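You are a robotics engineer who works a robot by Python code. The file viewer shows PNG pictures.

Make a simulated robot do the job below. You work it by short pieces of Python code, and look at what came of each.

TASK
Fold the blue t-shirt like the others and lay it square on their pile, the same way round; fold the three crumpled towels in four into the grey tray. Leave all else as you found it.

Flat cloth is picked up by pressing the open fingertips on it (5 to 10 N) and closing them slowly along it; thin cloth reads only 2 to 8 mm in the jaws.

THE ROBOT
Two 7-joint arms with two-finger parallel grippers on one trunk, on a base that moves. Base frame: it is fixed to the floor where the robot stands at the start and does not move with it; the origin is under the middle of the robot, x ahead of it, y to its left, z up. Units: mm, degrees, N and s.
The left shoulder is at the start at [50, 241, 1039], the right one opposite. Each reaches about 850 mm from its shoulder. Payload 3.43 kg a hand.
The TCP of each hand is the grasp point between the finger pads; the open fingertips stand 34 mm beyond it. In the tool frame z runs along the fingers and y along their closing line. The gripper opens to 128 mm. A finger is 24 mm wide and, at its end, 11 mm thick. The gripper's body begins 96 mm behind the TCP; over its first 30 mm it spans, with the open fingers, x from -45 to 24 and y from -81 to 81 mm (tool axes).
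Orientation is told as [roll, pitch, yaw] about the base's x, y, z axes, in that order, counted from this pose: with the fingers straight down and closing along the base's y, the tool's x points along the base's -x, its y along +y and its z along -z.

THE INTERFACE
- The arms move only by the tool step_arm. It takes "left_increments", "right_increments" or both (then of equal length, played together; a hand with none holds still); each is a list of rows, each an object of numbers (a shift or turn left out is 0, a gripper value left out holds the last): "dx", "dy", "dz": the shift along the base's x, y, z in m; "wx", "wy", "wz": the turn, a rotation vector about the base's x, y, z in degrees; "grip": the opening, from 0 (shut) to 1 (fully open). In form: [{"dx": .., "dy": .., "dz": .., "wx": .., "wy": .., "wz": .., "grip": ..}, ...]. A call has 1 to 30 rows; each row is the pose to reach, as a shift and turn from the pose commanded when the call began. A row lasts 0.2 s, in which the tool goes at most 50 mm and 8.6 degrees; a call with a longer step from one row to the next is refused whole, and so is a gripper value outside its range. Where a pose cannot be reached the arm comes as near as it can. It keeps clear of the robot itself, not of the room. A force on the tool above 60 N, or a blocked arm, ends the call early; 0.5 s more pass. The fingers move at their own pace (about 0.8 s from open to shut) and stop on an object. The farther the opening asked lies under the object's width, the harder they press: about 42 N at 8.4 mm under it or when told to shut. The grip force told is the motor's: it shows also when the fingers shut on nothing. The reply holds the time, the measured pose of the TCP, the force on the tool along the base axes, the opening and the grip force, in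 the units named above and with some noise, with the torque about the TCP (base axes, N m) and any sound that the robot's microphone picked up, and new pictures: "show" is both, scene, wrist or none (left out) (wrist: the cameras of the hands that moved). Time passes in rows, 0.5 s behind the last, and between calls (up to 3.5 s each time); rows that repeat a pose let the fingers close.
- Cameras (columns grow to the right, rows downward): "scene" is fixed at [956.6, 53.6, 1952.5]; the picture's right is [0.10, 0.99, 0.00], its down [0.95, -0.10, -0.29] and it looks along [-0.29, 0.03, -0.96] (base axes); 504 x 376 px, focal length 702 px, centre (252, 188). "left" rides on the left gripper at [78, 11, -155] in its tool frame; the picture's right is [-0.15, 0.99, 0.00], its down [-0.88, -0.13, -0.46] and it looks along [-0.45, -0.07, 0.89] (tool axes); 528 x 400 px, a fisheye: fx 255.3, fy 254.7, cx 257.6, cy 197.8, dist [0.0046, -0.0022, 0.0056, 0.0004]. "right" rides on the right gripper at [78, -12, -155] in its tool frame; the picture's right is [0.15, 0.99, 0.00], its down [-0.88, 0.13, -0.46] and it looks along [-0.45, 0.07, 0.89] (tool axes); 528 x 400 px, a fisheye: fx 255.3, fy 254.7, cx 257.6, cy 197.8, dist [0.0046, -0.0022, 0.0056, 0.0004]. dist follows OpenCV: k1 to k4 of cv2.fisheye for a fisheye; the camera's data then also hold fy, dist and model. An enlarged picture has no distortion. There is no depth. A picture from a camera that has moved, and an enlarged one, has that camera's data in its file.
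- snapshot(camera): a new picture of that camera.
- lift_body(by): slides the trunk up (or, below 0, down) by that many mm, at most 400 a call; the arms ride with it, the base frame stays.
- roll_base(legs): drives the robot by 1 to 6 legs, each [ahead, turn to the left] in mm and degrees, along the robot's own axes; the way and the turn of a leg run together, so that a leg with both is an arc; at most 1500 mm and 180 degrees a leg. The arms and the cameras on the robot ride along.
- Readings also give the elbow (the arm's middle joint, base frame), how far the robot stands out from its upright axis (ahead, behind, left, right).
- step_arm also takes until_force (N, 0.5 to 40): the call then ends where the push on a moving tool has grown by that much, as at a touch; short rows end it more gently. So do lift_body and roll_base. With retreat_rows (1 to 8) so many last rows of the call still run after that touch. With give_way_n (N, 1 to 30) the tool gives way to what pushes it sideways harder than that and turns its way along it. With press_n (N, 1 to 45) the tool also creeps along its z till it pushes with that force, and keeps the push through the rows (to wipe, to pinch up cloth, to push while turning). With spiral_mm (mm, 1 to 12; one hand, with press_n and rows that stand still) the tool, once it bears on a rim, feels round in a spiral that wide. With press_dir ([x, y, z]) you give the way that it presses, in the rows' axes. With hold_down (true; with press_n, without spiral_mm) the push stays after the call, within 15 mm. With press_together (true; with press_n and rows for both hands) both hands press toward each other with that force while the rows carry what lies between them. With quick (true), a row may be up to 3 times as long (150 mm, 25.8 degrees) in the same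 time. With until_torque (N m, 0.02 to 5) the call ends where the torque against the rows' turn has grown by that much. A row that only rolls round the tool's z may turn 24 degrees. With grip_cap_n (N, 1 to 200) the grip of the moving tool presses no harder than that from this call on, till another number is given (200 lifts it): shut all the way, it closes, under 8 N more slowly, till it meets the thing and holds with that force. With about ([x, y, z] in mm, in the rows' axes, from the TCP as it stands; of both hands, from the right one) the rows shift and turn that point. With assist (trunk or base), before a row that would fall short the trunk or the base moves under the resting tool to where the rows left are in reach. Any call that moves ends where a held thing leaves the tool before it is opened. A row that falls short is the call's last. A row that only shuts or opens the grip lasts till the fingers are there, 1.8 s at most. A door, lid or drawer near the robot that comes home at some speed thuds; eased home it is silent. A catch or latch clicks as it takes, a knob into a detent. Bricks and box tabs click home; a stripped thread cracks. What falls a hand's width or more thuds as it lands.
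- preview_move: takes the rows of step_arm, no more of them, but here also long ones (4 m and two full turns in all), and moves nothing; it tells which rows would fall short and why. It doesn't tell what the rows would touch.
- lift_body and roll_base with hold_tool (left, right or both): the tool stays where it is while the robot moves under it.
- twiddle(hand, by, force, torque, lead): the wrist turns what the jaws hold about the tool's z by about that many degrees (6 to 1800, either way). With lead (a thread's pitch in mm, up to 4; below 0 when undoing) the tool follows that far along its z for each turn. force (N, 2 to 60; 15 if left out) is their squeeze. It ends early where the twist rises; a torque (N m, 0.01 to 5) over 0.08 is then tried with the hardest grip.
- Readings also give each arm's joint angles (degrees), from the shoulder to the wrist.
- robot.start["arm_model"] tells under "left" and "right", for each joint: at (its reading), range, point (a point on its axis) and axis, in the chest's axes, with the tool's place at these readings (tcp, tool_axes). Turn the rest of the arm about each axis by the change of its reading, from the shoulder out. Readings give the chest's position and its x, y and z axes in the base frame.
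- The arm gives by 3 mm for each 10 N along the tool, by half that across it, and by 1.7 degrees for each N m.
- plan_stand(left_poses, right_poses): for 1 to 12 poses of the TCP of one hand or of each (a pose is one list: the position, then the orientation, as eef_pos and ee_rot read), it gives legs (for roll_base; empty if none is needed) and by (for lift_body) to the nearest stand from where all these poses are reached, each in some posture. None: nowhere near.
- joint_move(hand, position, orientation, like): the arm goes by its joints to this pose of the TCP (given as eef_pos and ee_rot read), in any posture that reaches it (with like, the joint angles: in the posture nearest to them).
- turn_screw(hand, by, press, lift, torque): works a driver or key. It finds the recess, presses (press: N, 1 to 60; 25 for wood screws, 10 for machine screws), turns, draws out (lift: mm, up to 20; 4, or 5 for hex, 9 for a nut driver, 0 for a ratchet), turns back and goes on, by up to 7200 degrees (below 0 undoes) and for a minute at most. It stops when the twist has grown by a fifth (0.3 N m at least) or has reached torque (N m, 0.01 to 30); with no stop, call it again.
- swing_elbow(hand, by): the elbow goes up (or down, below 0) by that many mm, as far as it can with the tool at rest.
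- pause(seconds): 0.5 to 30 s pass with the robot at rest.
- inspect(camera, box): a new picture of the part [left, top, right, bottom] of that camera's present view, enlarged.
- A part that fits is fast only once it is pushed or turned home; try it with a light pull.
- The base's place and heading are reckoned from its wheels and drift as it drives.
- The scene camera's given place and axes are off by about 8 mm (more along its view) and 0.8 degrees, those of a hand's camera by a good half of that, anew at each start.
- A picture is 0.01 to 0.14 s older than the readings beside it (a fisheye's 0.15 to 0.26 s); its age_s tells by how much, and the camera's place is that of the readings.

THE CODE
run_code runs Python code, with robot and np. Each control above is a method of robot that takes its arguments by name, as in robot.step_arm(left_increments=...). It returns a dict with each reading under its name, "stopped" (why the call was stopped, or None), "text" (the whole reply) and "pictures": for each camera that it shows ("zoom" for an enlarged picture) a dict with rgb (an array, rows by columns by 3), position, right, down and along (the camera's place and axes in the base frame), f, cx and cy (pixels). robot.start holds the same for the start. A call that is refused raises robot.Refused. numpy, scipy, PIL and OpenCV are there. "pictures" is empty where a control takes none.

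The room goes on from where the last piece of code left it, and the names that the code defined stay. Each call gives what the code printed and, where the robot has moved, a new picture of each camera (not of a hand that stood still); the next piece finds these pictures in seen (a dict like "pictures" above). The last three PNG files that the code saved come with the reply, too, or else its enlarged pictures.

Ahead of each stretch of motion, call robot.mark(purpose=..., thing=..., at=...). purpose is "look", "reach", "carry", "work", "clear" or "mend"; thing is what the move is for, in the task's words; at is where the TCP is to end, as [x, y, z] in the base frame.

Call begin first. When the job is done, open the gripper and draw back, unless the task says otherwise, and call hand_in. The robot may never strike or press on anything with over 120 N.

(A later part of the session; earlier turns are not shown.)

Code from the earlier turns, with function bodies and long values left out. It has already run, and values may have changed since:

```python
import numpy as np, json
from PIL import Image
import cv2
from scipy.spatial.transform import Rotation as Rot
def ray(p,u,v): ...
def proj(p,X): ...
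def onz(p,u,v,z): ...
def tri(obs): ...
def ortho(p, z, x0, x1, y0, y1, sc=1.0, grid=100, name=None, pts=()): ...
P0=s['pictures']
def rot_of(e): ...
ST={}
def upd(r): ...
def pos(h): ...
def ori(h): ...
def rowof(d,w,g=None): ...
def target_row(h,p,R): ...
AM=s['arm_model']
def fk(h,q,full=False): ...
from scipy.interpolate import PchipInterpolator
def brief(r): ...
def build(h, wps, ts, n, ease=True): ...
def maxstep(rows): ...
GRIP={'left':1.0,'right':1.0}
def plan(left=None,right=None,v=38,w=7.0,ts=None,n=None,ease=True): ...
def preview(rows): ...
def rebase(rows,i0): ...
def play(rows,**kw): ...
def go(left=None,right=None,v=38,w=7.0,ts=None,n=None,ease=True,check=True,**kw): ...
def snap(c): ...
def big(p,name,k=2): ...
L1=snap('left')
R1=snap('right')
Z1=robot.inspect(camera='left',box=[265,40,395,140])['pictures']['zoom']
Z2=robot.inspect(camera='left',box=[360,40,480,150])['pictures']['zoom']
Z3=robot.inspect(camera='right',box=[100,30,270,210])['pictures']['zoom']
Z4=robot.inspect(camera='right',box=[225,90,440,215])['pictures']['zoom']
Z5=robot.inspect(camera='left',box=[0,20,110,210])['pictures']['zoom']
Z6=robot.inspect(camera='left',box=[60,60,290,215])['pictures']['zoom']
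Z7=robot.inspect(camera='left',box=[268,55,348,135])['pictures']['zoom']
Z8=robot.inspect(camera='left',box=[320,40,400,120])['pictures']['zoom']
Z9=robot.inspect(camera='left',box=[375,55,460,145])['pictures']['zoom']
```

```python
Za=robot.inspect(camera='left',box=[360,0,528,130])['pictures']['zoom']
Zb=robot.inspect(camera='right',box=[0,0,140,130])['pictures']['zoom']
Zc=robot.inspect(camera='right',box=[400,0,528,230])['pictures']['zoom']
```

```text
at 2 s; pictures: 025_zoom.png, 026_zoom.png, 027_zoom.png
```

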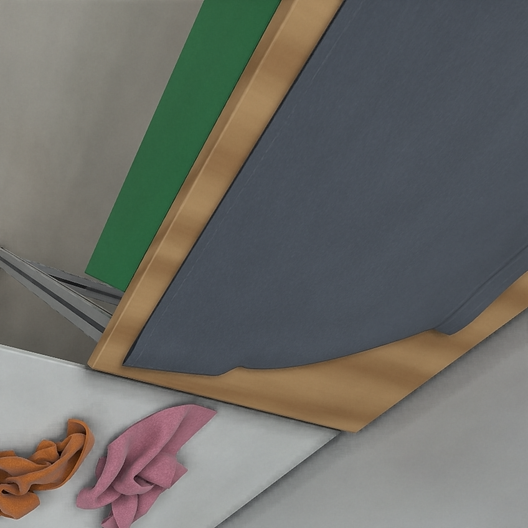

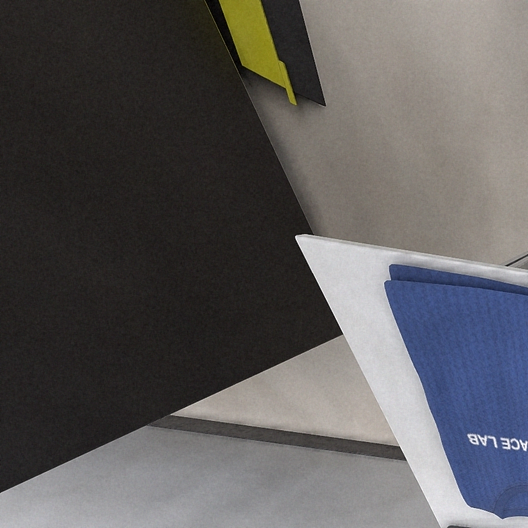

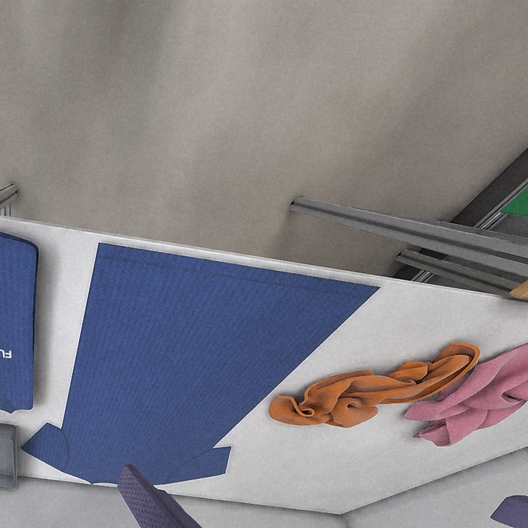

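```python
for c,b in [('left',[380,0,528,60]),('left',[200,0,528,100]),('right',[0,0,300,80])]:
    try:
        z=robot.inspect(camera=c,box=b)['pictures']['zoom']; print({k:v for k,v in z.items() if k!='rgb'})
    except Exception as e: print(e)
```

```text
{'position': array([ 415.6,  350.2, 1346.9]), 'right': array([-0.0138,  0.9972,  0.0735]), 'down': array([ 0.5489, -0.0539,  0.8342]), 'along': array([ 0.8357,  0.0518, -0.5466]), 'f': 338.0, 'cx': -197.2, 'cy': 724.8, 'age_s': 0.201}
{'position': array([ 415.6,  350.2, 1346.9]), 'right': array([-0.0138,  0.9972,  0.0735]), 'down': array([ 0.5489, -0.0539,  0.8342]), 'along': array([ 0.8357,  0.0518, -0.5466]), 'f': 216.9, 'cx': 62.8, 'cy': 464.9, 'age_s': 0.201}
{'position': array([ 376.7,  -81.5, 1346.7]), 'right': array([ 0.0825,  0.9939, -0.0739]), 'down': array([0.5491, 0.0165, 0.8356]), 'along': array([ 0.8317, -0.1096, -0.5444]), 'f': 224.1, 'cx': 480.4, 'cy': 480.4, 'age_s': 0.204}
at 2 s; pictures: 028_zoom.png, 029_zoom.png, 030_zoom.png
```

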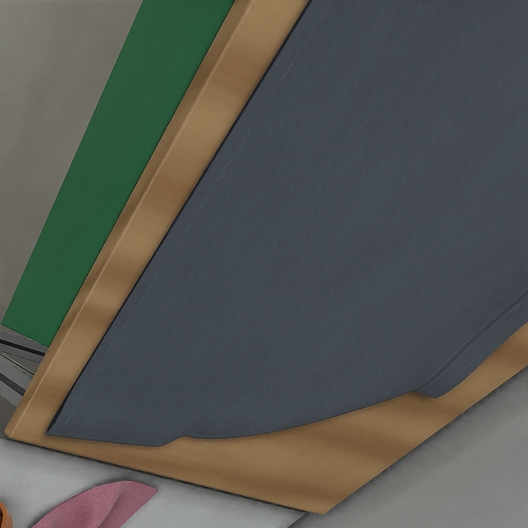

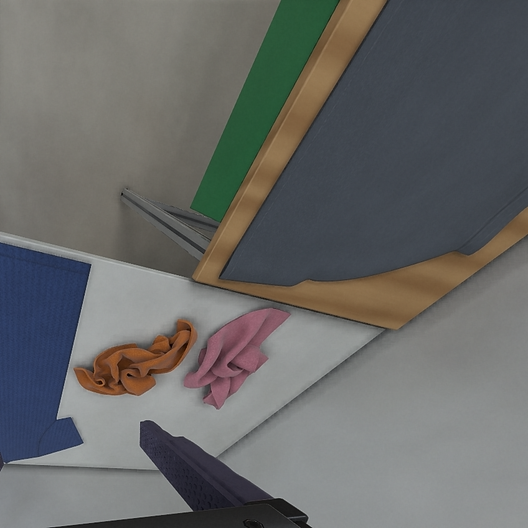

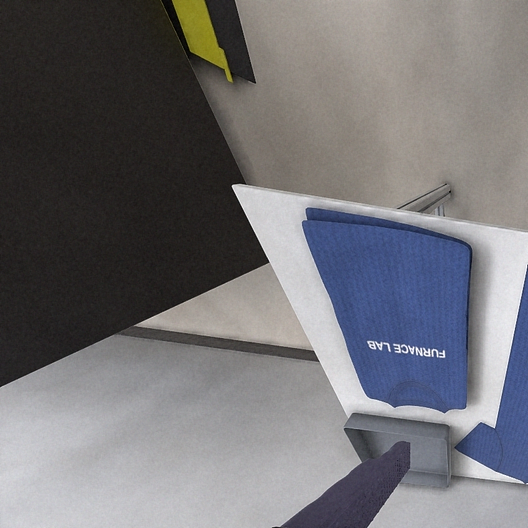

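```python
from scipy.optimize import least_squares
def tag(p,c): p['cam']=c; return p
for c in P0: tag(P0[c],c)
for p in (L1,Z1,Z2,Z5,Z6,Z7,Z8,Z9,Za): tag(p,'left')
for p in (R1,Z3,Z4,Zb,Zc): tag(p,'right')
CAL={c:np.zeros(6) for c in ('scene','left','right')}
def cal(p,C=None):
    C=C or CAL; x=C[p['cam']]; q=dict(p)
    M=np.array([p['right'],p['down'],p['along']]).T
    U_,_,V_=np.linalg.svd(M); M=U_@V_
    q['position']=np.array(p['position'])+M@x[:3]
    M2=M@Rot.from_rotvec(x[3:],degrees=True).as_matrix()
    q['right'],q['down'],q['along']=M2.T
    return q
S0,Lz,Rz=P0['scene'],P0['left'],P0['right']
OBS={'hemR':[(S0,165.5,120),(Lz,65,147.5),(Rz,294,173.5),(Z5,186,206),(Zc,99,243)],
'hemL':[(S0,449,141.5),(Lz,367,148.5),(Rz,483,245),(Z6,523,21),(Zc,380,288)],
'pitR':[(S0,134.5,362),(Z6,141,294),(Z5,324,446),(Z4,100,264)],
'slRlo':[(S0,107,346.5),(Z6,101,283),(Z5,303,438),(Z4,69,251),(Z3,485,356)],
'slRup':[(Z6,86,339),(Z5,293,469),(Z4,10,305),(Z3,418,417)],
'pitL':[(Z6,456,322),(Z4,432,307)],
'slLlo':[(Z6,485,317),(Z4,472,304),(Zc,231,447)],
'slLup':[(Z6,509,369),(Z4,459,364),(Zc,225,474)],
'neckR':[(Z6,290,405),(Z4,165,387)],
'shR':[(Z6,213,383),(Z4,104,361)],'shL':[(Z6,422,394),(Z4,329,386)]}
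# contact sheet with sub-pixel refinement
tiles=[]
for k,ob in OBS.items():
    for i,(p,u,v) in enumerate(ob):
        M=np.array([[8,0,60-8*u],[0,8,60-8*v]],float)
        t=cv2.warpAffine(np.ascontiguousarray(p['rgb']),M,(120,120),flags=cv2.INTER_CUBIC)
        cv2.drawMarker(t,(60,60),(255,0,0),cv2.MARKER_CROSS,14,1); cv2.putText(t,f'{k}{i}',(2,12),0,0.4,(255,255,0),1)
        tiles.append(t)
while len(tiles)%8: tiles.append(np.zeros((120,120,3),np.uint8))
Image.fromarray(np.vstack([np.hstack(tiles[i:i+8]) for i in range(0,len(tiles),8)])).save('a.png')
FREE={}
ZT=[None]
def BA(verbose=True):
    names=list(OBS); fn=list(FREE)
    X0=[onz(OBS[k][0][0],*OBS[k][0][1:],803)[:2] for k in names]
    F0=[tri(FREE[k])[0] for k in fn]
    x0=np.r_[np.concatenate([CAL[c] for c in('scene','left','right')]),803,np.ravel(X0),np.ravel(F0)]
    def res(x):
        C={c:x[6*i:6*i+6] for i,c in enumerate(('scene','left','right'))}; out=[]
        for j,k in enumerate(names):
            X=np.r_[x[19+2*j:21+2*j],x[18]]
            for p,u,v in OBS[k]: out+=list((proj(cal(p,C),X)-[u,v])/0.8)
        o=19+2*len(names)
        for j,k in enumerate(fn):
            for p,u,v in FREE[k]: out+=list((proj(cal(p,C),x[o+3*j:o+3*j+3])-[u,v])/0.8)
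        out+=list(C['scene']/[5,5,10,.5,.5,.5])+list(C['left']/[3,3,3,.35,.35,.35])+list(C['right']/[3,3,3,.35,.35,.35])
        if ZT[0]: out.append((x[18]-ZT[0])/0.5)
        return np.array(out)
    r=least_squares(res,x0,loss='soft_l1'); x=r.x
    for i,c in enumerate(('scene','left','right')): CAL[c]=x[6*i:6*i+6]
    if verbose: print({c:v.round(2) for c,v in CAL.items()},'z',x[18],'rms',np.sqrt(np.mean(r.fun**2)),np.abs(r.fun).max())
    return {k:np.r_[x[19+2*j:21+2*j],x[18]] for j,k in enumerate(names)}
PT=BA()
for k,v in PT.items(): print(k,v.round(1))
```

```text
{'scene': array([ 1.35, -0.72,  4.45,  0.24,  0.18, -0.34]), 'left': array([-0.51,  0.2 ,  3.85, -0.15, -0.11, -0.07]), 'right': array([-0.17, -2.08,  1.06,  0.93, -0.22, -0.38])} z 799.6182224085791 rms 0.7727100094135969 2.6528761098126905
hemR [468.8 -45.9 799.6]
hemL [556.  444.9 799.6]
pitR [ 877.  -119.9  799.6]
slRlo [ 851.5 -162.2  799.6]
slRup [ 967.9 -269.7  799.6]
pitL [964.8 373.5 799.6]
slLlo [957.8 424.9 799.6]
slLup [1106.3  484.6  799.6]
neckR [1.1983e+03 2.0000e-01 7.9960e+02]
shR [1108.6 -120.   799.6]
shL [1180.8  298.8  799.6]
at 2 s; pictures: a.png
```

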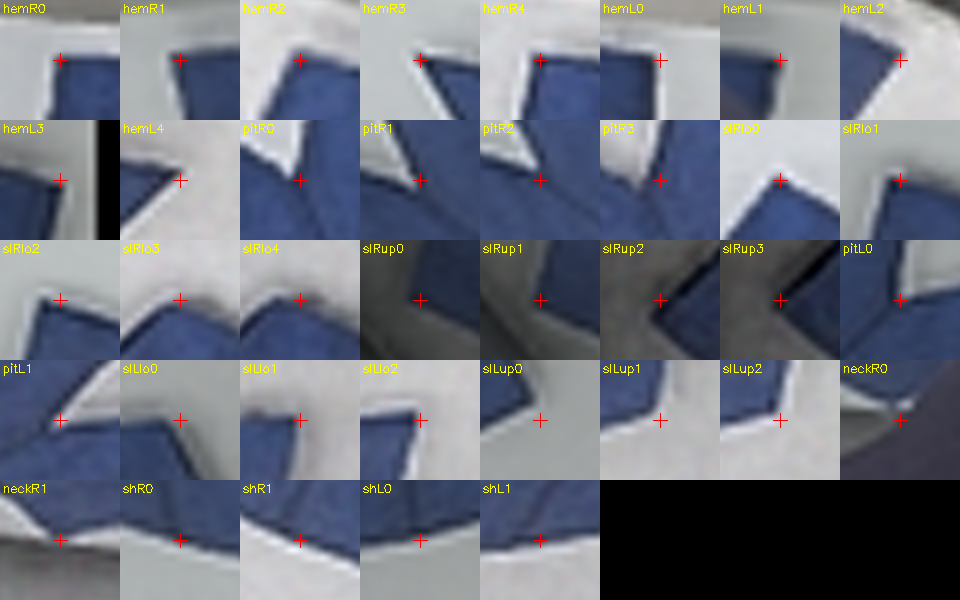

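```python
ANG=-10.15
RT=Rot.from_euler('z',ANG,degrees=True)
def B(p): return RT.apply(np.array(p,float))     # table axes -> base
def T(p): return RT.inv().apply(np.array(p,float))
def toT(p):
    q=cal(p)
    for k in('position','right','down','along'): q[k]=T(q[k])
    return q
for k,v in PT.items(): print(k,T(v).round(0))
def tt(obs): 
    X,e=tri([(toT(p),u,v) for p,u,v in obs]); return X.round(0),e
print('tray near-left rim',tt([(Z3,401,400),(Z5,228,460),(S0,29,360)]))
print('tray near-right rim',tt([(Z3,150,369),(Z5,90,450)]))
print('tray far-left rim',tt([(Z3,403,514),(Z5,305,517)]))
print('text F',tt([(Z3,395,199),(Z5,169,356),(S0,61,215)]))
print('neck tip L',tt([(Z3,397,334),(Z5,238,427),(S0,39,320)]))
print('neck tip R',tt([(Z3,273,320),(Z5,163,423)]))
print('tray base NL',onz(toT(Z3),407,363,798).round(0),'NR',onz(toT(Z3),170,334,798).round(0))
print('table corner NR',onz(toT(Zb),296,236,798).round(0))
print('leg L foot',onz(toT(Lz),346,91.5,0).round(0),onz(toT(Zc),291,205,0).round(0),'leg R foot',onz(toT(Lz),132,106,0).round(0),onz(toT(Z5),263,157,0).round(0))
print('side table corner',tt([(Za,89,366),(Lz,467,153)]))
print('green corner',tt([(Za,85,274),(Lz,432,100)]))
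ortho(toT(Z3),835,400,1250,-550,50,1.1,50,'a.png')
ortho(toT(S0),835,380,950,-350,150,1.5,50,'b.png')
ortho(toT(Rz),835,380,950,-450,50,1.5,50,'c.png');
```

```text
hemR [470.  37. 800.]
hemL [469. 536. 800.]
pitR [884.  37. 800.]
slRlo [867. -10. 800.]
slRup [1000.  -95.  800.]
pitL [884. 538. 800.]
slLlo [868. 587. 800.]
slLup [1004.  672.  800.]
neckR [1180.  211.  800.]
shR [1112.   77.  800.]
shL [1110.  502.  800.]
tray near-left rim (array([ 884., -114.,  884.]), [10.0, 22.4, 16.8])
tray near-right rim (array([ 902., -424.,  864.]), [0.0, 0.0])
tray far-left rim (array([1165., -111.,  869.]), [1.4, 1.4])
text F (array([ 663., -110.,  834.]), [2.0, 1.8, 2.7])
neck tip L (array([ 834., -120.,  818.]), [1.2, 1.5, 0.7])
neck tip R (array([ 840., -270.,  817.]), [1.5, 1.5])
tray base NL [ 898. -111.  798.] NR [ 901. -425.  798.]
table corner NR [ 458. -444.  798.]
leg L foot [416. 769.   0.] [425. 766.   0.] leg R foot [ 496. -231.    0.] [ 495. -223.    0.]
side table corner (array([456., 756., 795.]), [0.3, 0.3])
green corner (array([378., 750., 658.]), [0.1, 0.1])
at 2 s; pictures: a.png, b.png, c.png
```

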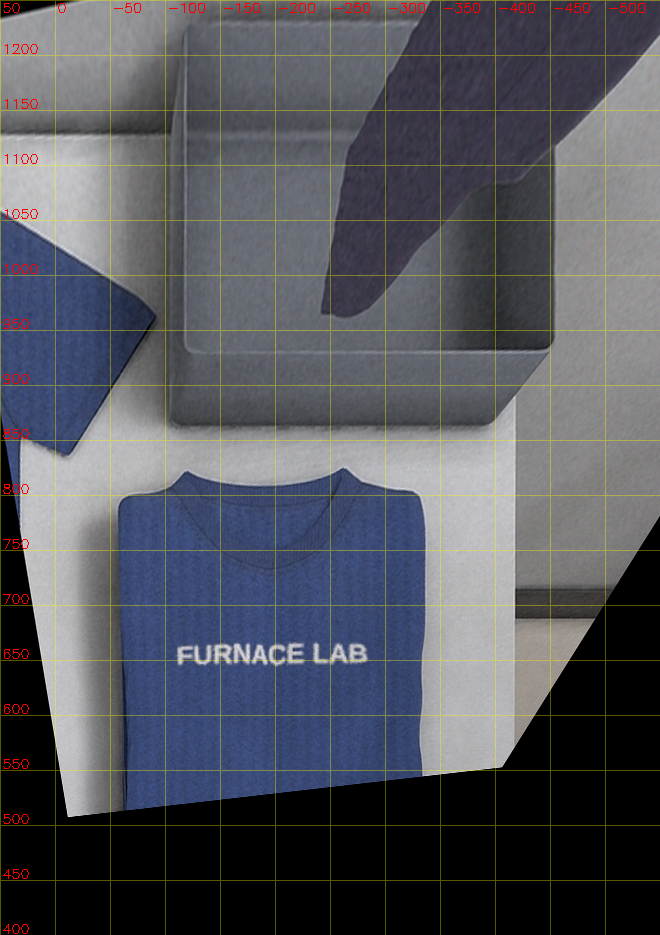

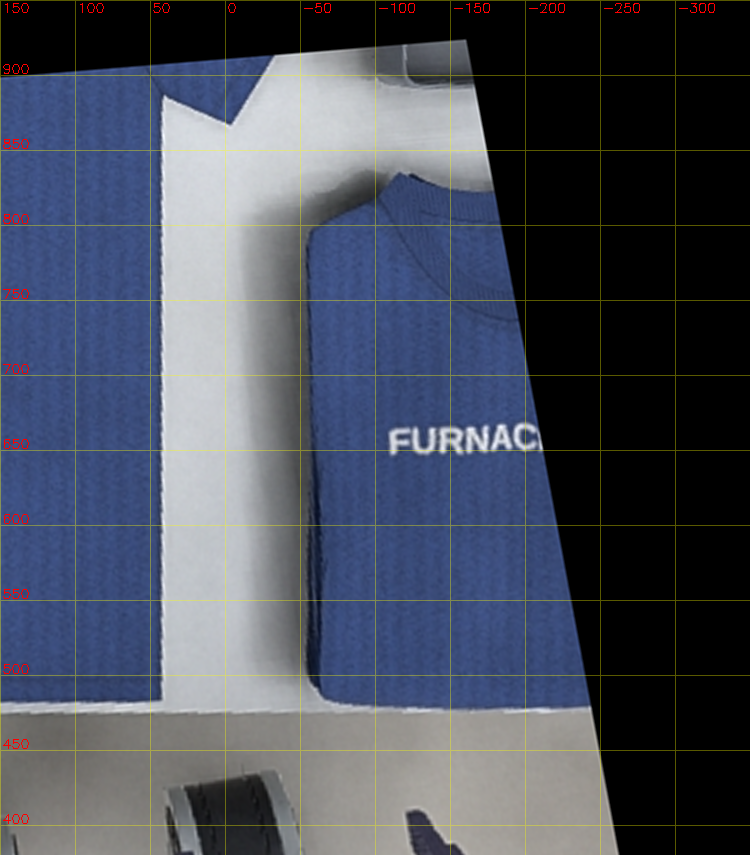

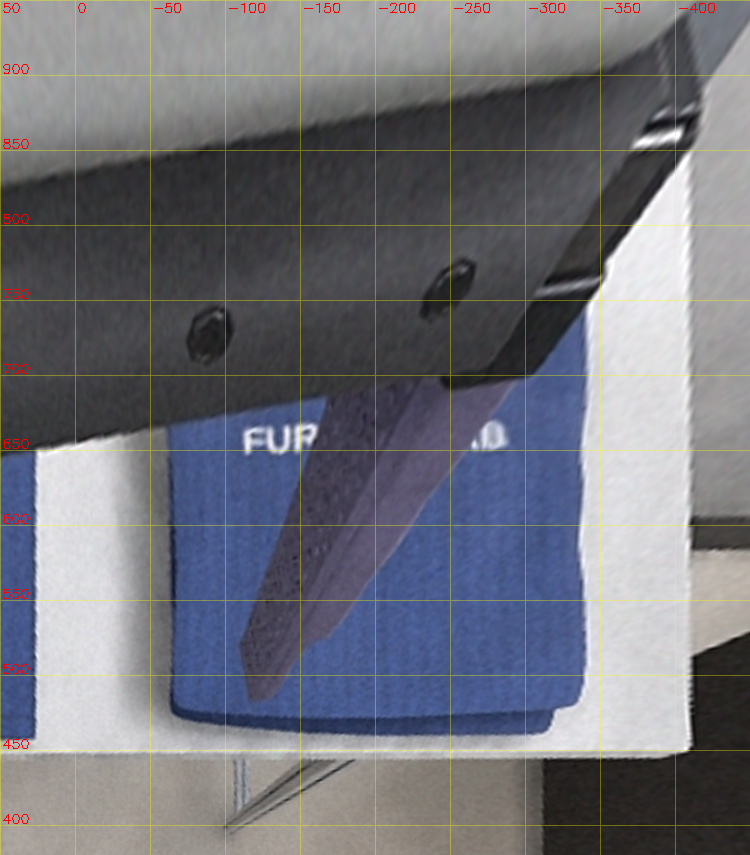

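```python
def plane(p,a,b):
    o,d1=ray(toT(p),*a);_,d2=ray(toT(p),*b);n=np.cross(d1,d2);n/=np.linalg.norm(n);return n,n@o
pl=[plane(Zb,(205,0),(315,233)),plane(Rz,(79,15),(65,94)),plane(Lz,(15,45),(26,135))]
for u in (0,200,400):
    A=np.array([p[0][1:] for p in pl]);b=np.array([p[1]-p[0][0]*u for p in pl]); print(u,np.linalg.lstsq(A,b,rcond=None)[0].round(0))
print('yellow tip',tt([(Zb,296,105),(Rz,94,40),(Lz,35,95)]))
print('black corner',tt([(Zb,325,105),(Rz,103,40),(Lz,43,92)]))
def ik(h,p,Rm,q0,w=0.02):
    lo,hi=np.array(AM[h]['range']).T
    def res(q):
        t,M=fk(h,q); return np.r_[t-p,3*np.degrees(Rot.from_matrix(M@Rm.T).as_rotvec()),w*(q-q0)]
    r=least_squares(res,np.clip(q0,lo+1,hi-1),bounds=(lo,hi)); return r.x,np.linalg.norm(r.fun[:3]),np.linalg.norm(r.fun[3:6])/3
for h in AM:
    t,M,pts=fk(h,AM[h]['at'],True); print(np.linalg.norm(pts[3]-pts[1]),np.linalg.norm(pts[5]-pts[3]),np.linalg.norm(t-pts[5]))
    q=np.array(AM[h]['at']); 
    for e in (2,10,20,30,60,120,144):
        q[3]=e; t,M,pts=fk(h,q,True); print(e,np.linalg.norm(pts[5]-pts[1]).round(0),end='; ')
    print()
print(ST['left_joint angles'],ST['right_joint angles'],ST['stands out'],ST['chest position'],ST['robot x, y, heading'])
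```

```text
0 [-953.   91.]
200 [-947.   95.]
400 [-940.   99.]
yellow tip (array([ 352., -890.,   13.]), [4.4, 4.4, 1.5])
black corner (array([ 345., -835.,   -2.]), [4.6, 5.3, 1.4])
310.6617775008699 300.7091119337756 236.0000847457475
2 611.0; 10 611.0; 20 608.0; 30 600.0; 60 548.0; 120 340.0; 144 227.0; 
310.5835797333787 300.6837873913391 236.0007838970032
2 611.0; 10 611.0; 20 608.0; 30 600.0; 60 548.0; 120 340.0; 144 227.0; 
[143.4, 30.4, -108.8, 43.4, -75.5, 101.4, -162.5] [141.9, 7.4, -95.5, 49.4, -75.8, 106.6, -127.6] [600.0, 280.0, 450.0, 330.0] [-0.0, -0.1, 1038.9] [0.2, -0.9, -0.1]
at 2 s; pictures: none, as the robot has not moved
```

```python
ZTAB=798.
def H(yaw,tilt=0,spin=180,roll=0):   # orientation in table axes; spin 180 = camera on the far/upper side
    return Rot.from_euler('z',yaw,degrees=True)*Rot.from_euler('x',roll,degrees=True)*Rot.from_euler('y',-tilt,degrees=True)*Rot.from_euler('z',spin,degrees=True)
def fdir(R): return R.apply([0,0,-1])
def tcp_of(tip,R): return np.array(tip,float)-34*fdir(R)
def WP(tip,R,g=None): return (B(tcp_of(tip,R)),RT*R,None if g is None else g/128)
def tipT(h): return T(pos(h)+34*fdir(ori(h)))
def oriT(h): return RT.inv()*ori(h)
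def baseT():
    x,y,hd=ST['robot x, y, heading']; p=T([x,y,0]); return p[0],p[1],hd-ANG
def virt(base,tip,R,dz=0):
    # a table-axes pose seen from a virtual stand -> the same pose relative to the robot as it stands now
    Rb=Rot.from_euler('z',base[2],degrees=True); p=Rb.inv().apply(tcp_of(tip,R)-[base[0],base[1],dz]); Rr=Rb.inv()*R
    x,y,hd=ST['robot x, y, heading']; Rc=Rot.from_euler('z',hd,degrees=True)
    return Rc.apply(p)+[x,y,0],Rc*Rr
def vprev(base,left=None,right=None,dz=0,turn=True):
    kw={}
    for h,L in (('left',left),('right',right)):
        if not L: continue
        rows=[]
        if turn:
            sg=1 if h=='left' else -1
            rows=[target_row(h,pos(h)+[-60,sg*60,-100],rot_of([0,0,sg*90])),target_row(h,pos(h)+[-60,sg*60,-200],rot_of([0,-20,0])*rot_of([0,0,sg*170]))]
        rows+=[target_row(h,*virt(base,t,R,dz)) for t,R in L]
        kw[h+'_increments']=rows
    try: return robot.preview_move(**kw)['text']
    except robot.Refused as e: return 'REFUSED '+str(e)
z=ZTAB
for base in [(270,287,35),(250,287,35),(250,270,45),(270,287,25)]:
  for tn in (0,-15):
    far=[((985,634,z+100),H(40,40)),((985,634,z+8),H(40,40)),((985,430,z+160),H(20,30)),((985,218,z+15),H(0,20))]
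    near=[((495,524,z+100),H(0,tn)),((495,524,z),H(0,tn)),((495,426,z+80),H(0,tn)),((495,328,z+10),H(0,tn))]
    print(base,tn,vprev(base,left=near,right=far))
```

```text
(270, 287, 35) 0 right hand would fall short: row 5, 6 (row 5: joint 7 at its end (1 is at the shoulder); short by 106.0 mm and 146.0 degrees; another posture of the arm reaches the last pose; with assist the robot looks for a place from which the rows are in reach)
(270, 287, 35) -15 left hand would fall short: row 6 (row 6: the arm would meet the robot's body; short by 8.0 mm and 0.0 degrees; another posture of the arm reaches the last pose; with assist the robot looks for a place from which the rows are in reach)
right hand would fall short: row 5, 6 (row 5: joint 7 at its end (1 is at the shoulder); short by 106.0 mm and 146.0 degrees; another posture of the arm reaches the last pose; with assist the robot looks for a place from which the rows are in reach)
(250, 287, 35) 0 right hand would fall short: row 5, 6 (row 5: joint 7 at its end (1 is at the shoulder); short by 111.0 mm and 153.0 degrees; another posture of the arm reaches the last pose; with assist the robot looks for a place from which the rows are in reach)
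(250, 287, 35) -15 left hand would fall short: row 6 (row 6: the arm would meet the robot's body; short by 19.0 mm and 0.0 degrees; another posture of the arm reaches the last pose; with assist the robot looks for a place from which the rows are in reach)
right hand would fall short: row 5, 6 (row 5: joint 7 at its end (1 is at the shoulder); short by 111.0 mm and 153.0 degrees; another posture of the arm reaches the last pose; with assist the robot looks for a place from which the rows are in reach)
(250, 270, 45) 0 left hand would fall short: row 6 (row 6: the arm would meet the robot's body; short by 30.0 mm and 0.0 degrees; another posture of the arm reaches the last pose; with assist the robot looks for a place from which the rows are in reach)
right hand would fall short: row 5, 6 (row 5: joint 7 at its end (1 is at the shoulder); short by 107.0 mm and 147.0 degrees; another posture of the arm reaches the last pose; with assist the robot looks for a place from which the rows are in reach)
(250, 270, 45) -15 left hand would fall short: row 6 (row 6: the arm would meet the robot's body; short by 69.0 mm and 0.0 degrees; no clear posture reaches the last pose from here; it does with the tool turned by [-11.0, -11.0, 0.0] degrees about the base axes; with assist the robot looks for a place from which the rows are in reach)
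right hand would fall short: row 5, 6 (row 5: joint 7 at its end (1 is at the shoulder); short by 107.0 mm and 147.0 degrees; another posture of the arm reaches the last pose; with assist the robot looks for a place from which the rows are in reach)
(270, 287, 25) 0 right hand would fall short: row 3, 4, 6 (row 3: the arm is stretched; short by 8.0 mm and 0.0 degrees; another posture of the arm reaches the last pose; with assist the robot looks for a place from which the rows are in reach)
(270, 287, 25) -15 right hand would fall short: row 3, 4, 6 (row 3: the arm is stretched; short by 8.0 mm and 0.0 degrees; another posture of the arm reaches the last pose; with assist the robot looks for a place from which the rows are in reach)
at 2 s; pictures: scene
```

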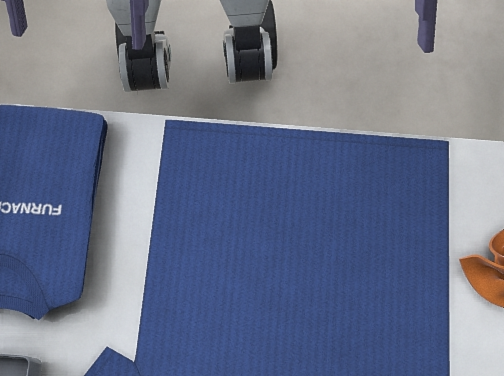

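```python
def unwrap(w,prev):
    w=np.array(w,float);n=np.linalg.norm(w)
    if n<1e-6: return w
    c=[w*(1+360*k/n) for k in(-1,0,1)]
    return min(c,key=lambda a:np.linalg.norm(a-prev))
def unwrap_rows(rows):
    prev=np.zeros(3)
    for r in rows:
        prev=unwrap([r['wx'],r['wy'],r['wz']],prev); r['wx'],r['wy'],r['wz']=map(float,prev)
    return rows
def vprev(base,left=None,right=None,dz=0,turn=True,short=True):
    kw={}
    for h,L in (('left',left),('right',right)):
        if not L: continue
        rows=[]
        if turn:
            sg=1 if h=='left' else -1
            rows=[target_row(h,pos(h)+[-60,sg*60,-100],rot_of([0,0,sg*90])),target_row(h,pos(h)+[-60,sg*60,-200],rot_of([0,-20,0])*rot_of([0,0,sg*170]))]
        rows+=[target_row(h,*virt(base,t,R,dz)) for t,R in L]
        kw[h+'_increments']=unwrap_rows(rows)
    try: t=robot.preview_move(**kw)['text']
    except robot.Refused as e: t='REFUSED '+str(e)
    return t.replace('; with assist the robot looks for a place from which the rows are in reach','').replace(' (1 is at the shoulder)','')
for base in [(270,287,35),(250,287,35),(270,300,35),(270,310,30),(290,300,30)]:
  for tn in (0,15):
    far=[((985,634,z+100),H(40,45)),((985,634,z+8),H(40,45)),((985,430,z+160),H(20,30)),((985,218,z+15),H(0,20))]
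    near=[((495,524,z+100),H(0,tn)),((495,524,z),H(0,tn)),((495,426,z+80),H(0,tn)),((495,328,z+10),H(0,tn))]
    print(base,tn,vprev(base,left=near,right=far))
```

```text
(270, 287, 35) 0 every row is in reach
(270, 287, 35) 15 left hand would fall short: row 6 (row 6: the arm would meet the robot's body; short by 71.0 mm and 0.0 degrees; no clear posture reaches the last pose from here; it does with the base -100.0 mm ahead and 0.0 to the left; it does with the tool turned by [-2.0, 15.0, -3.0] degrees about the base axes)
(250, 287, 35) 0 every row is in reach
(250, 287, 35) 15 left hand would fall short: row 6 (row 6: the arm would meet the robot's body; short by 36.0 mm and 0.0 degrees; no clear posture reaches the last pose from here; it does with the base -100.0 mm ahead and 0.0 to the left; it does with the tool turned by [-12.0, 8.0, -4.0] degrees about the base axes)
(270, 300, 35) 0 left hand would fall short: row 6 (row 6: the arm would meet the robot's body; short by 10.0 mm and 0.0 degrees; the last pose is in reach with the trunk moved by 50.0 mm)
(270, 300, 35) 15 left hand would fall short: row 6 (row 6: the arm would meet the robot's body; short by 88.0 mm and 0.0 degrees; no clear posture reaches the last pose from here; it does with the base -100.0 mm ahead and 0.0 to the left; it does with the tool turned by [-5.0, 29.0, -5.0] degrees about the base axes)
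(270, 310, 30) 0 left hand would fall short: row 6 (row 6: the arm would meet the robot's body; short by 5.0 mm and 0.0 degrees; another posture of the arm reaches the last pose)
(270, 310, 30) 15 left hand would fall short: row 6 (row 6: the arm would meet the robot's body; short by 92.0 mm and 0.0 degrees; no clear posture reaches the last pose from here; it does with the base -100.0 mm ahead and 0.0 to the left; it does with the tool turned by [-25.0, 15.0, -8.0] degrees about the base axes)
(290, 300, 30) 0 left hand would fall short: row 6 (row 6: the arm would meet the robot's body; short by 23.0 mm and 0.0 degrees; the last pose is in reach with the trunk moved by 50.0 mm)
(290, 300, 30) 15 left hand would fall short: row 4, 5, 6 (row 4: joint 4 at its end; short by 49.0 mm and 0.0 degrees; no clear posture reaches the last pose from here; it does with the base -100.0 mm ahead and 0.0 to the left)
at 2 s; pictures: scene
```

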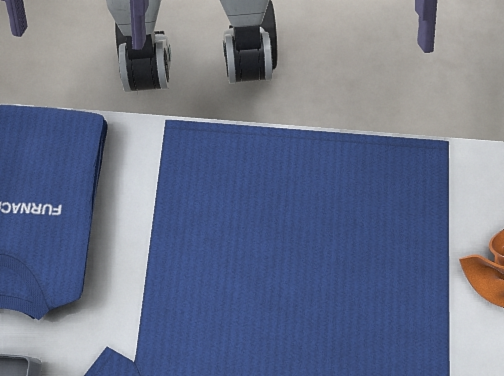

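```python
def sim_legs(st,legs):
    u,v,h=st
    for d,a in legs:
        for i in range(50):
            hm=np.radians(h+a/100); u+=d/50*np.cos(hm); v+=d/50*np.sin(hm); h+=a/50
    return np.array([u,v,h])
goal=np.array([245,287,35.])
f=lambda x: sim_legs(baseT(),[[40,x[0]],[x[1],x[2]]])-goal
x=least_squares(f,[45,340,-20]).x; print(x,f(x))
legs=[[40,float(x[0])],[float(x[1]),float(x[2])]]
robot.mark(purpose='reach',thing='the blue t-shirt',at=list(map(float,B([985,634,830]))))
r=upd(robot.roll_base(legs=legs)); brief(r); print(baseT(),ST['robot x, y, heading'])
def snap(c):
    return tag(robot.snapshot(camera=c)['pictures'][c],c)
def zoom(c,box): return tag(robot.inspect(camera=c,box=[int(b) for b in box])['pictures']['zoom'],c)
L2=snap('left');R2=snap('right');S2=snap('scene')
```

```text
[ 56.74296757 344.60003217 -31.79296757] [-6.47389697e-10 -1.28403599e-09 -4.88995511e-11]
time=7.4 | left_eef_pos=[640.1, 804.8, 1250.2] | left_ee_rot=[-0.1, -30.0, 33.5] | left_wrist_force=[-0.3, -1.0, 0.6] | left_gripper_width=128.0 | right_eef_pos=[801.3, 372.3, 1249.9] | right_ee_rot=[0.0, -29.9, 13.4] | right_wrist_force=[2.5, -0.6, -0.3] | right_gripper_width=128.0
(np.float64(243.73720658148224), np.float64(286.4355671488019), 35.55) [290.4, 239.0, 25.4]
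at 7 s; pictures: scene, right, left
```

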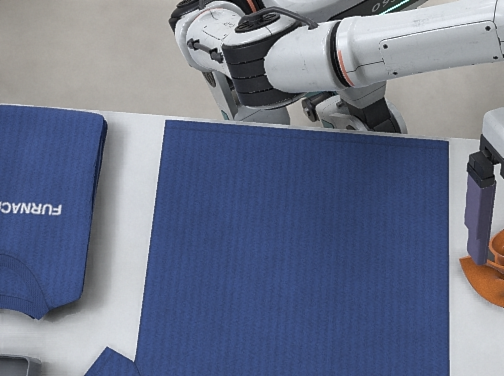

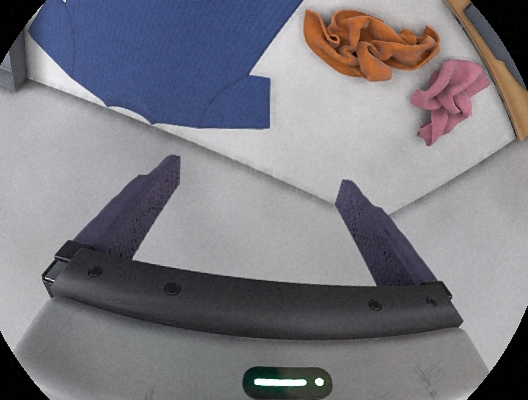

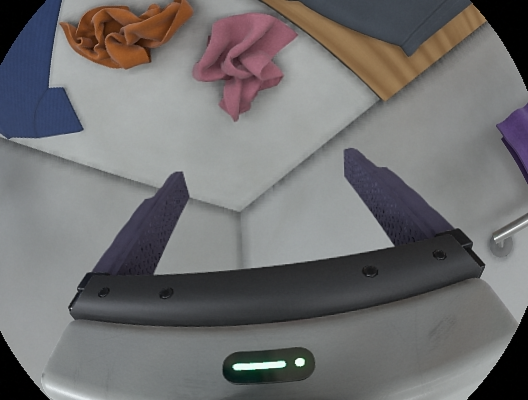

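```python
Y1=zoom('left',[430,60,528,280]);Y2=zoom('left',[188,5,303,125]);Y3=zoom('right',[0,0,290,150])
big(Y1,'a.png',1);big(Y2,'b.png',1.8);big(Y3,'c.png',1.5)
```

```text
at 7 s; pictures: a.png, b.png, c.png
```

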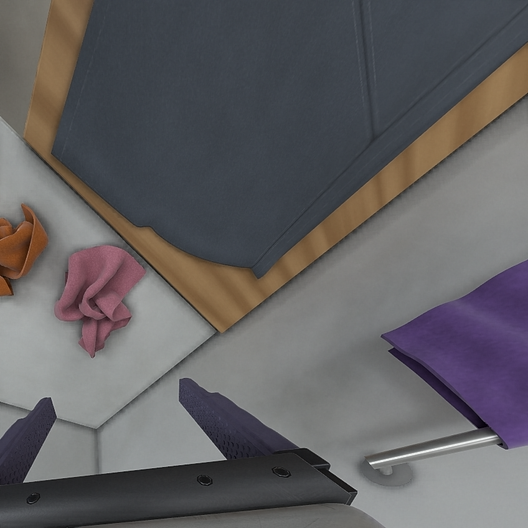

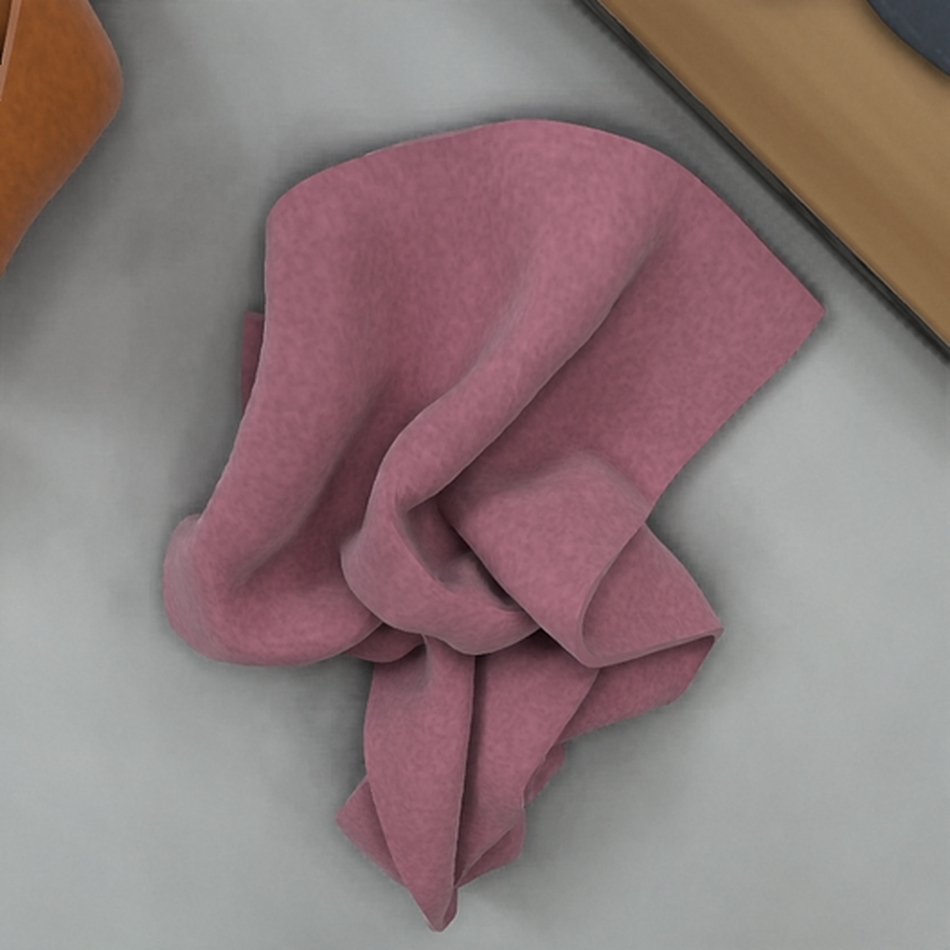

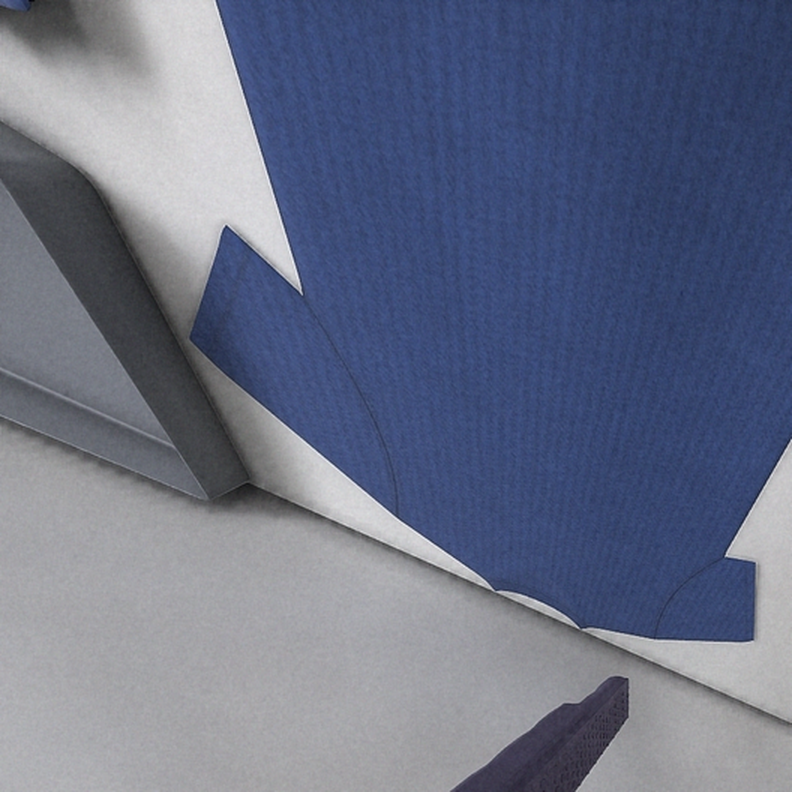

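```python
EP=[0]; DR={0:np.zeros(3)}; EPC={0:np.zeros(2)}
def new_epoch():
    e=EP[0]+1; c=np.array(ST['robot x, y, heading'][:2]); 
    w=told2w(np.r_[c,0],EP[0]); DR[e]=np.r_[w[:2]-c,DR[EP[0]][2]]; EPC[e]=c; EP[0]=e
def told2w(p,e,D=None):
    d=(D or DR)[e]; c=np.r_[EPC[e],0]
    return Rot.from_euler('z',d[2],degrees=True).apply(np.array(p,float)-c)+c+[d[0],d[1],0]
def w2told(p,e):
    d=DR[e]; c=np.r_[EPC[e],0]
    return Rot.from_euler('z',-d[2],degrees=True).apply(np.array(p,float)-c-[d[0],d[1],0])+c
def tag(p,c): p['cam']=c; p['ep']=EP[0]; return p
def cal(p,C=None,D=None):
    C=C or CAL; D=D or DR; x=C[p['cam']]; q=dict(p)
    M=np.array([p['right'],p['down'],p['along']]).T
    U_,_,V_=np.linalg.svd(M); M=U_@V_
    o=np.array(p['position'])+M@x[:3]
    M2=M@Rot.from_rotvec(x[3:],degrees=True).as_matrix()
    e=p.get('ep',0)
    if p['cam']!='scene' and e:
        o=told2w(o,e,D); M2=Rot.from_euler('z',D[e][2],degrees=True).as_matrix()@M2
    q['position']=o; q['right'],q['down'],q['along']=M2.T
    return q
def toT(p):
    q=cal(p)
    for k in('position','right','down','along'): q[k]=RT.inv().apply(q[k])
    return q
def B(p): return w2told(RT.apply(np.array(p,float)),EP[0])
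def T(p): return RT.inv().apply(told2w(p,EP[0]))
def RTe(): return Rot.from_euler('z',ANG-DR[EP[0]][2],degrees=True)
def WP(tip,R,g=None): return (B(tcp_of(tip,R)),RTe()*R,None if g is None else g/128)
def oriT(h): return RTe().inv()*ori(h)
def baseT():
    x,y,hd=ST['robot x, y, heading']; p=T([x,y,0]); return float(p[0]),float(p[1]),float(hd-ANG+DR[EP[0]][2])
new_epoch()
for p in (L2,R2,Y1,Y2,Y3): p['ep']=1
sc=lambda u,v,k=1.5:((u+.5)/k-.5,(v+.5)/k-.5)
for k,uv in dict(slRlo=(226,226),slRup=(190,337),pitR=(302,293),shR=(398,516),neckR=(496,591),shL=(656,638),slLup=(754,639),slLlo=(756,562),pitL=(724,557)).items(): OBS[k].append((Y3,*sc(*uv)))
Y4=zoom('left',[0,60,100,150]); Y5=zoom('right',[190,50,290,140])
def BA(verbose=True):
    from scipy.sparse import lil_matrix
    names=list(OBS); fn=list(FREE); eps=[e for e in DR if e]
    X0=[onz(cal(OBS[k][0][0]),*OBS[k][0][1:],800)[:2] for k in names]
    F0=[tri([(cal(p),u,v) for p,u,v in FREE[k]])[0] for k in fn]
    x0=np.r_[np.concatenate([CAL[c] for c in('scene','left','right')]),800,np.ravel(X0),np.ravel(F0),np.ravel([DR[e] for e in eps])]
    o=19+2*len(names); o2=o+3*len(fn)
    def res(x):
        C={c:x[6*i:6*i+6] for i,c in enumerate(('scene','left','right'))}; out=[]; cache={}
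        D={0:np.zeros(3),**{e:x[o2+3*i:o2+3*i+3] for i,e in enumerate(eps)}}
        def cc(p):
            if id(p) not in cache: cache[id(p)]=cal(p,C,D)
            return cache[id(p)]
        for j,k in enumerate(names):
            X=np.r_[x[19+2*j:21+2*j],x[18]]
            for p,u,v in OBS[k]: out+=list((proj(cc(p),X)-[u,v])/max(0.8,p['f']/800))
        for j,k in enumerate(fn):
            for p,u,v in FREE[k]: out+=list((proj(cc(p),x[o+3*j:o+3*j+3])-[u,v])/max(0.8,p['f']/800))
        out+=list(C['scene']/[5,5,10,.5,.5,.5])+list(C['left']/[3,3,3,.35,.35,.35])+list(C['right']/[3,3,3,.35,.35,.35])
        for e in eps: out+=list(D[e]/[15,15,2])
        if ZT[0]: out.append((x[18]-ZT[0])/0.5)
        return np.array(out)
    r=least_squares(res,x0,loss='soft_l1',x_scale='jac',max_nfev=30); x=r.x
    for i,c in enumerate(('scene','left','right')): CAL[c]=x[6*i:6*i+6]
    for i,e in enumerate(eps): DR[e]=x[o2+3*i:o2+3*i+3]
    if verbose: print({c:v.round(2) for c,v in CAL.items()},{e:v.round(2) for e,v in DR.items()},'z',x[18],'rms',np.sqrt(np.mean(r.fun**2)),np.abs(r.fun).max())
    return {k:RT.inv().apply(np.r_[x[19+2*j:21+2*j],x[18]]) for j,k in enumerate(names)}
PT=BA()
for k,v in PT.items(): print(k,v.round(0))
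big(Y4,'a.png',1);big(Y5,'b.png',1)
for Y in (Y4,Y5): print({k:proj(toT(Y),PT[k]).round(1) for k in('pitL','slLlo','slLup','shL')})
```

```text
{'scene': array([ 1.47, -0.71,  3.64,  0.24,  0.17, -0.35]), 'left': array([-0.55,  0.56,  3.52, -0.13, -0.09, -0.05]), 'right': array([-0.76, -2.87,  1.26,  0.88, -0.16, -0.35])} {0: array([0., 0., 0.]), 1: array([ 5.08, 10.94, -0.51])} z 799.807044379498 rms 0.7817560085770292 2.634553955704604
hemR [469.  37. 800.]
hemL [469. 536. 800.]
pitR [885.  37. 800.]
slRlo [867. -10. 800.]
slRup [999. -95. 800.]
pitL [885. 539. 800.]
slLlo [868. 587. 800.]
slLup [1003.  672.  800.]
neckR [1178.  212.  800.]
shR [1111.   77.  800.]
shL [1110.  503.  800.]
{'pitL': array([263.7, 415.8]), 'slLlo': array([301. , 423.7]), 'slLup': array([357.7, 497.2]), 'shL': array([260.8, 497. ])}
{'pitL': array([315.1, 171.9]), 'slLlo': array([422.4, 198. ]), 'slLup': array([417.8, 465. ]), 'shL': array([ 83.7, 455.9])}
at 7 s; pictures: a.png, b.png
```

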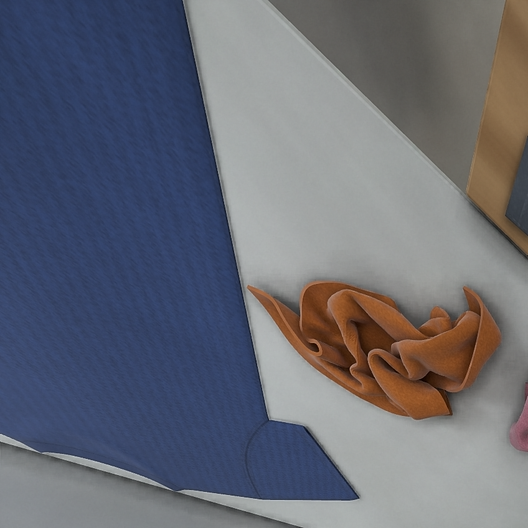

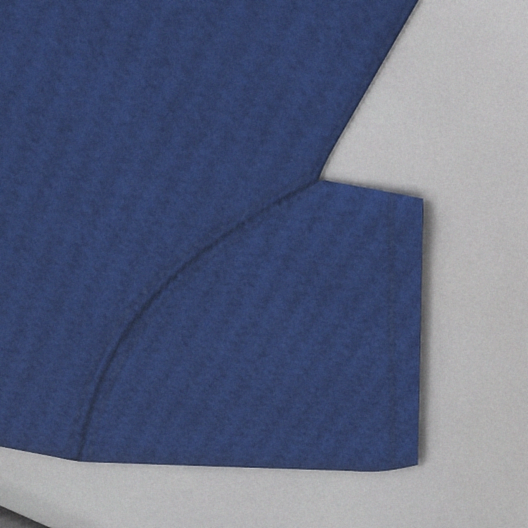

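```python
for k,uv in dict(pitL=(269,420),slLlo=(304,425),slLup=(359,498)).items(): OBS[k].append((Y4,*uv))
for k,uv in dict(pitL=(320,178),slLlo=(423,198),slLup=(418,465)).items(): OBS[k].append((Y5,*uv))
PT=BA(); print({k:v.round(0) for k,v in PT.items()}); print(baseT())
def build(h,wps,ts,n,ease=True):
    p0=pos(h);R0_=ori(h)
    P=[p0];W=[np.zeros(3)];G=[GRIP[h]]
    for w in wps:
        P.append(P[-1] if w[0] is None else np.array(w[0],float))
        W.append(W[-1] if w[1] is None else unwrap((w[1]*R0_.inv()).as_rotvec(degrees=True),W[-1]))
        G.append(G[-1] if (len(w)<3 or w[2] is None) else w[2])
    T_=np.r_[0,ts]
    u=np.arange(1,n+1)/n
    if ease:
        a=min(0.25,2.5/n); v=1/(1-a)
        u=np.where(u<a,v*u*u/(2*a),np.where(u>1-a,1-v*(1-u)**2/(2*a),v*(u-a/2)))
    f=(lambda Y: PchipInterpolator(T_,np.array(Y),axis=0)(u))
    PP=f(P);WW=f(W);GG=np.clip(np.interp(u,T_,G),0,1)
    useg=any(len(w)>2 and w[2] is not None for w in wps)
    return [rowof(PP[i]-p0,WW[i],GG[i] if useg else None) for i in range(n)]
def where():
    for h in('left','right'):
        d=fdir(oriT(h)); print(h,'tip',tipT(h).round(1),'dir',d.round(2),'w',ST[h+'_gripper_width'],'F',ST[h+'_wrist_force'],'q',ST[h+'_joint angles'])
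    print('base',np.round(baseT(),1),'chest z',ST['chest position'][2])
where()
Lw=[WP((500,720,1060),H(10,10,100),90),WP((489,508,880),H(0,0),40)]
Rw=[WP((860,560,1080),H(25,25,-90),90),WP((975,621,880),H(32,43),40)]
rows=plan(Lw,Rw,v=40,w=7.3); print(len(rows['left']),preview(rows))
```

```text
{'scene': array([ 1.58, -0.77,  5.3 ,  0.28,  0.19, -0.34]), 'left': array([-0.6 ,  0.37,  3.06, -0.1 , -0.11,  0.  ]), 'right': array([-0.45, -3.12,  2.5 ,  0.93, -0.09, -0.32])} {0: array([0., 0., 0.]), 1: array([ 4.03,  9.02, -0.51])} z 799.8701402176528 rms 0.8624921829666491 2.798748508812139
{'hemR': array([469.,  37., 800.]), 'hemL': array([468., 536., 800.]), 'pitR': array([883.,  37., 800.]), 'slRlo': array([865.,  -9., 800.]), 'slRup': array([997., -93., 800.]), 'pitL': array([885., 541., 800.]), 'slLlo': array([866., 587., 800.]), 'slLup': array([1001.,  671.,  800.]), 'neckR': array([1176.,  212.,  800.]), 'shR': array([1109.,   78.,  800.]), 'shL': array([1108.,  503.,  800.])}
(246.11663837635913, 296.0252271795456, 35.03848892458173)
left tip [ 508.6  924.  1220.8] dir [ 0.37  0.34 -0.87] w 128.0 F [-0.3, -1.0, 0.6] q [143.4, 30.6, -108.7, 43.5, -75.6, 101.2, -162.5]
right tip [ 743.1  519.6 1220.4] dir [ 0.46  0.2  -0.87] w 128.0 F [2.5, -0.6, -0.3] q [141.8, 7.2, -95.4, 49.3, -75.9, 106.6, -127.7]
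base [246.1 296.   35. ] chest z 1038.9
24 every row is in reach
at 7 s; pictures: scene
```

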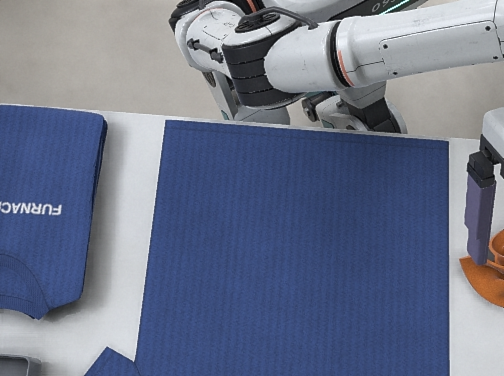

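```python
robot.mark(purpose='reach',thing="the blue t-shirt's left cuff and hem corner",at=list(map(float,Rw[-1][0])))
r=play(rows); where()
L3=snap('left');R3=snap('right')
ortho(toT(L3),800,380,640,400,660,3,20,'a.png',[PT['hemL'],(489,508)])
ortho(toT(R3),800,840,1120,480,760,3,20,'b.png',[PT['slLup'],PT['slLlo'],PT['pitL'],(991,631)]);
```

```text
time=12.7 | left_eef_pos=[565.2, 408.0, 914.5] | left_ee_rot=[0.2, 0.0, 170.5] | left_wrist_force=[1.1, 3.7, -1.3] | left_gripper_width=40.8 | right_eef_pos=[1041.7, 428.2, 904.4] | right_ee_rot=[-0.1, 43.1, -157.6] | right_wrist_force=[2.1, -1.8, -0.7] | right_gripper_width=40.8 | left joints allow a turn about the tool's z of=[230.0, -170.0] | right joints allow a turn about the tool's z of=[120.0, -220.0]
left tip [488.7 508.5 880.5] dir [ 0. -0. -1.] w 40.8 F [1.1, 3.7, -1.3] q [146.2, 11.2, -123.3, 115.3, -39.6, 59.7, 37.4]
right tip [974.8 620.7 879.6] dir [ 0.58  0.36 -0.73] w 40.8 F [2.1, -1.8, -0.7] q [105.6, 14.3, -116.1, 54.7, -97.9, 50.2, 52.4]
base [246.5 296.3  35. ] chest z 1038.8
at 13 s; pictures: scene, right, left, a.png, b.png
```

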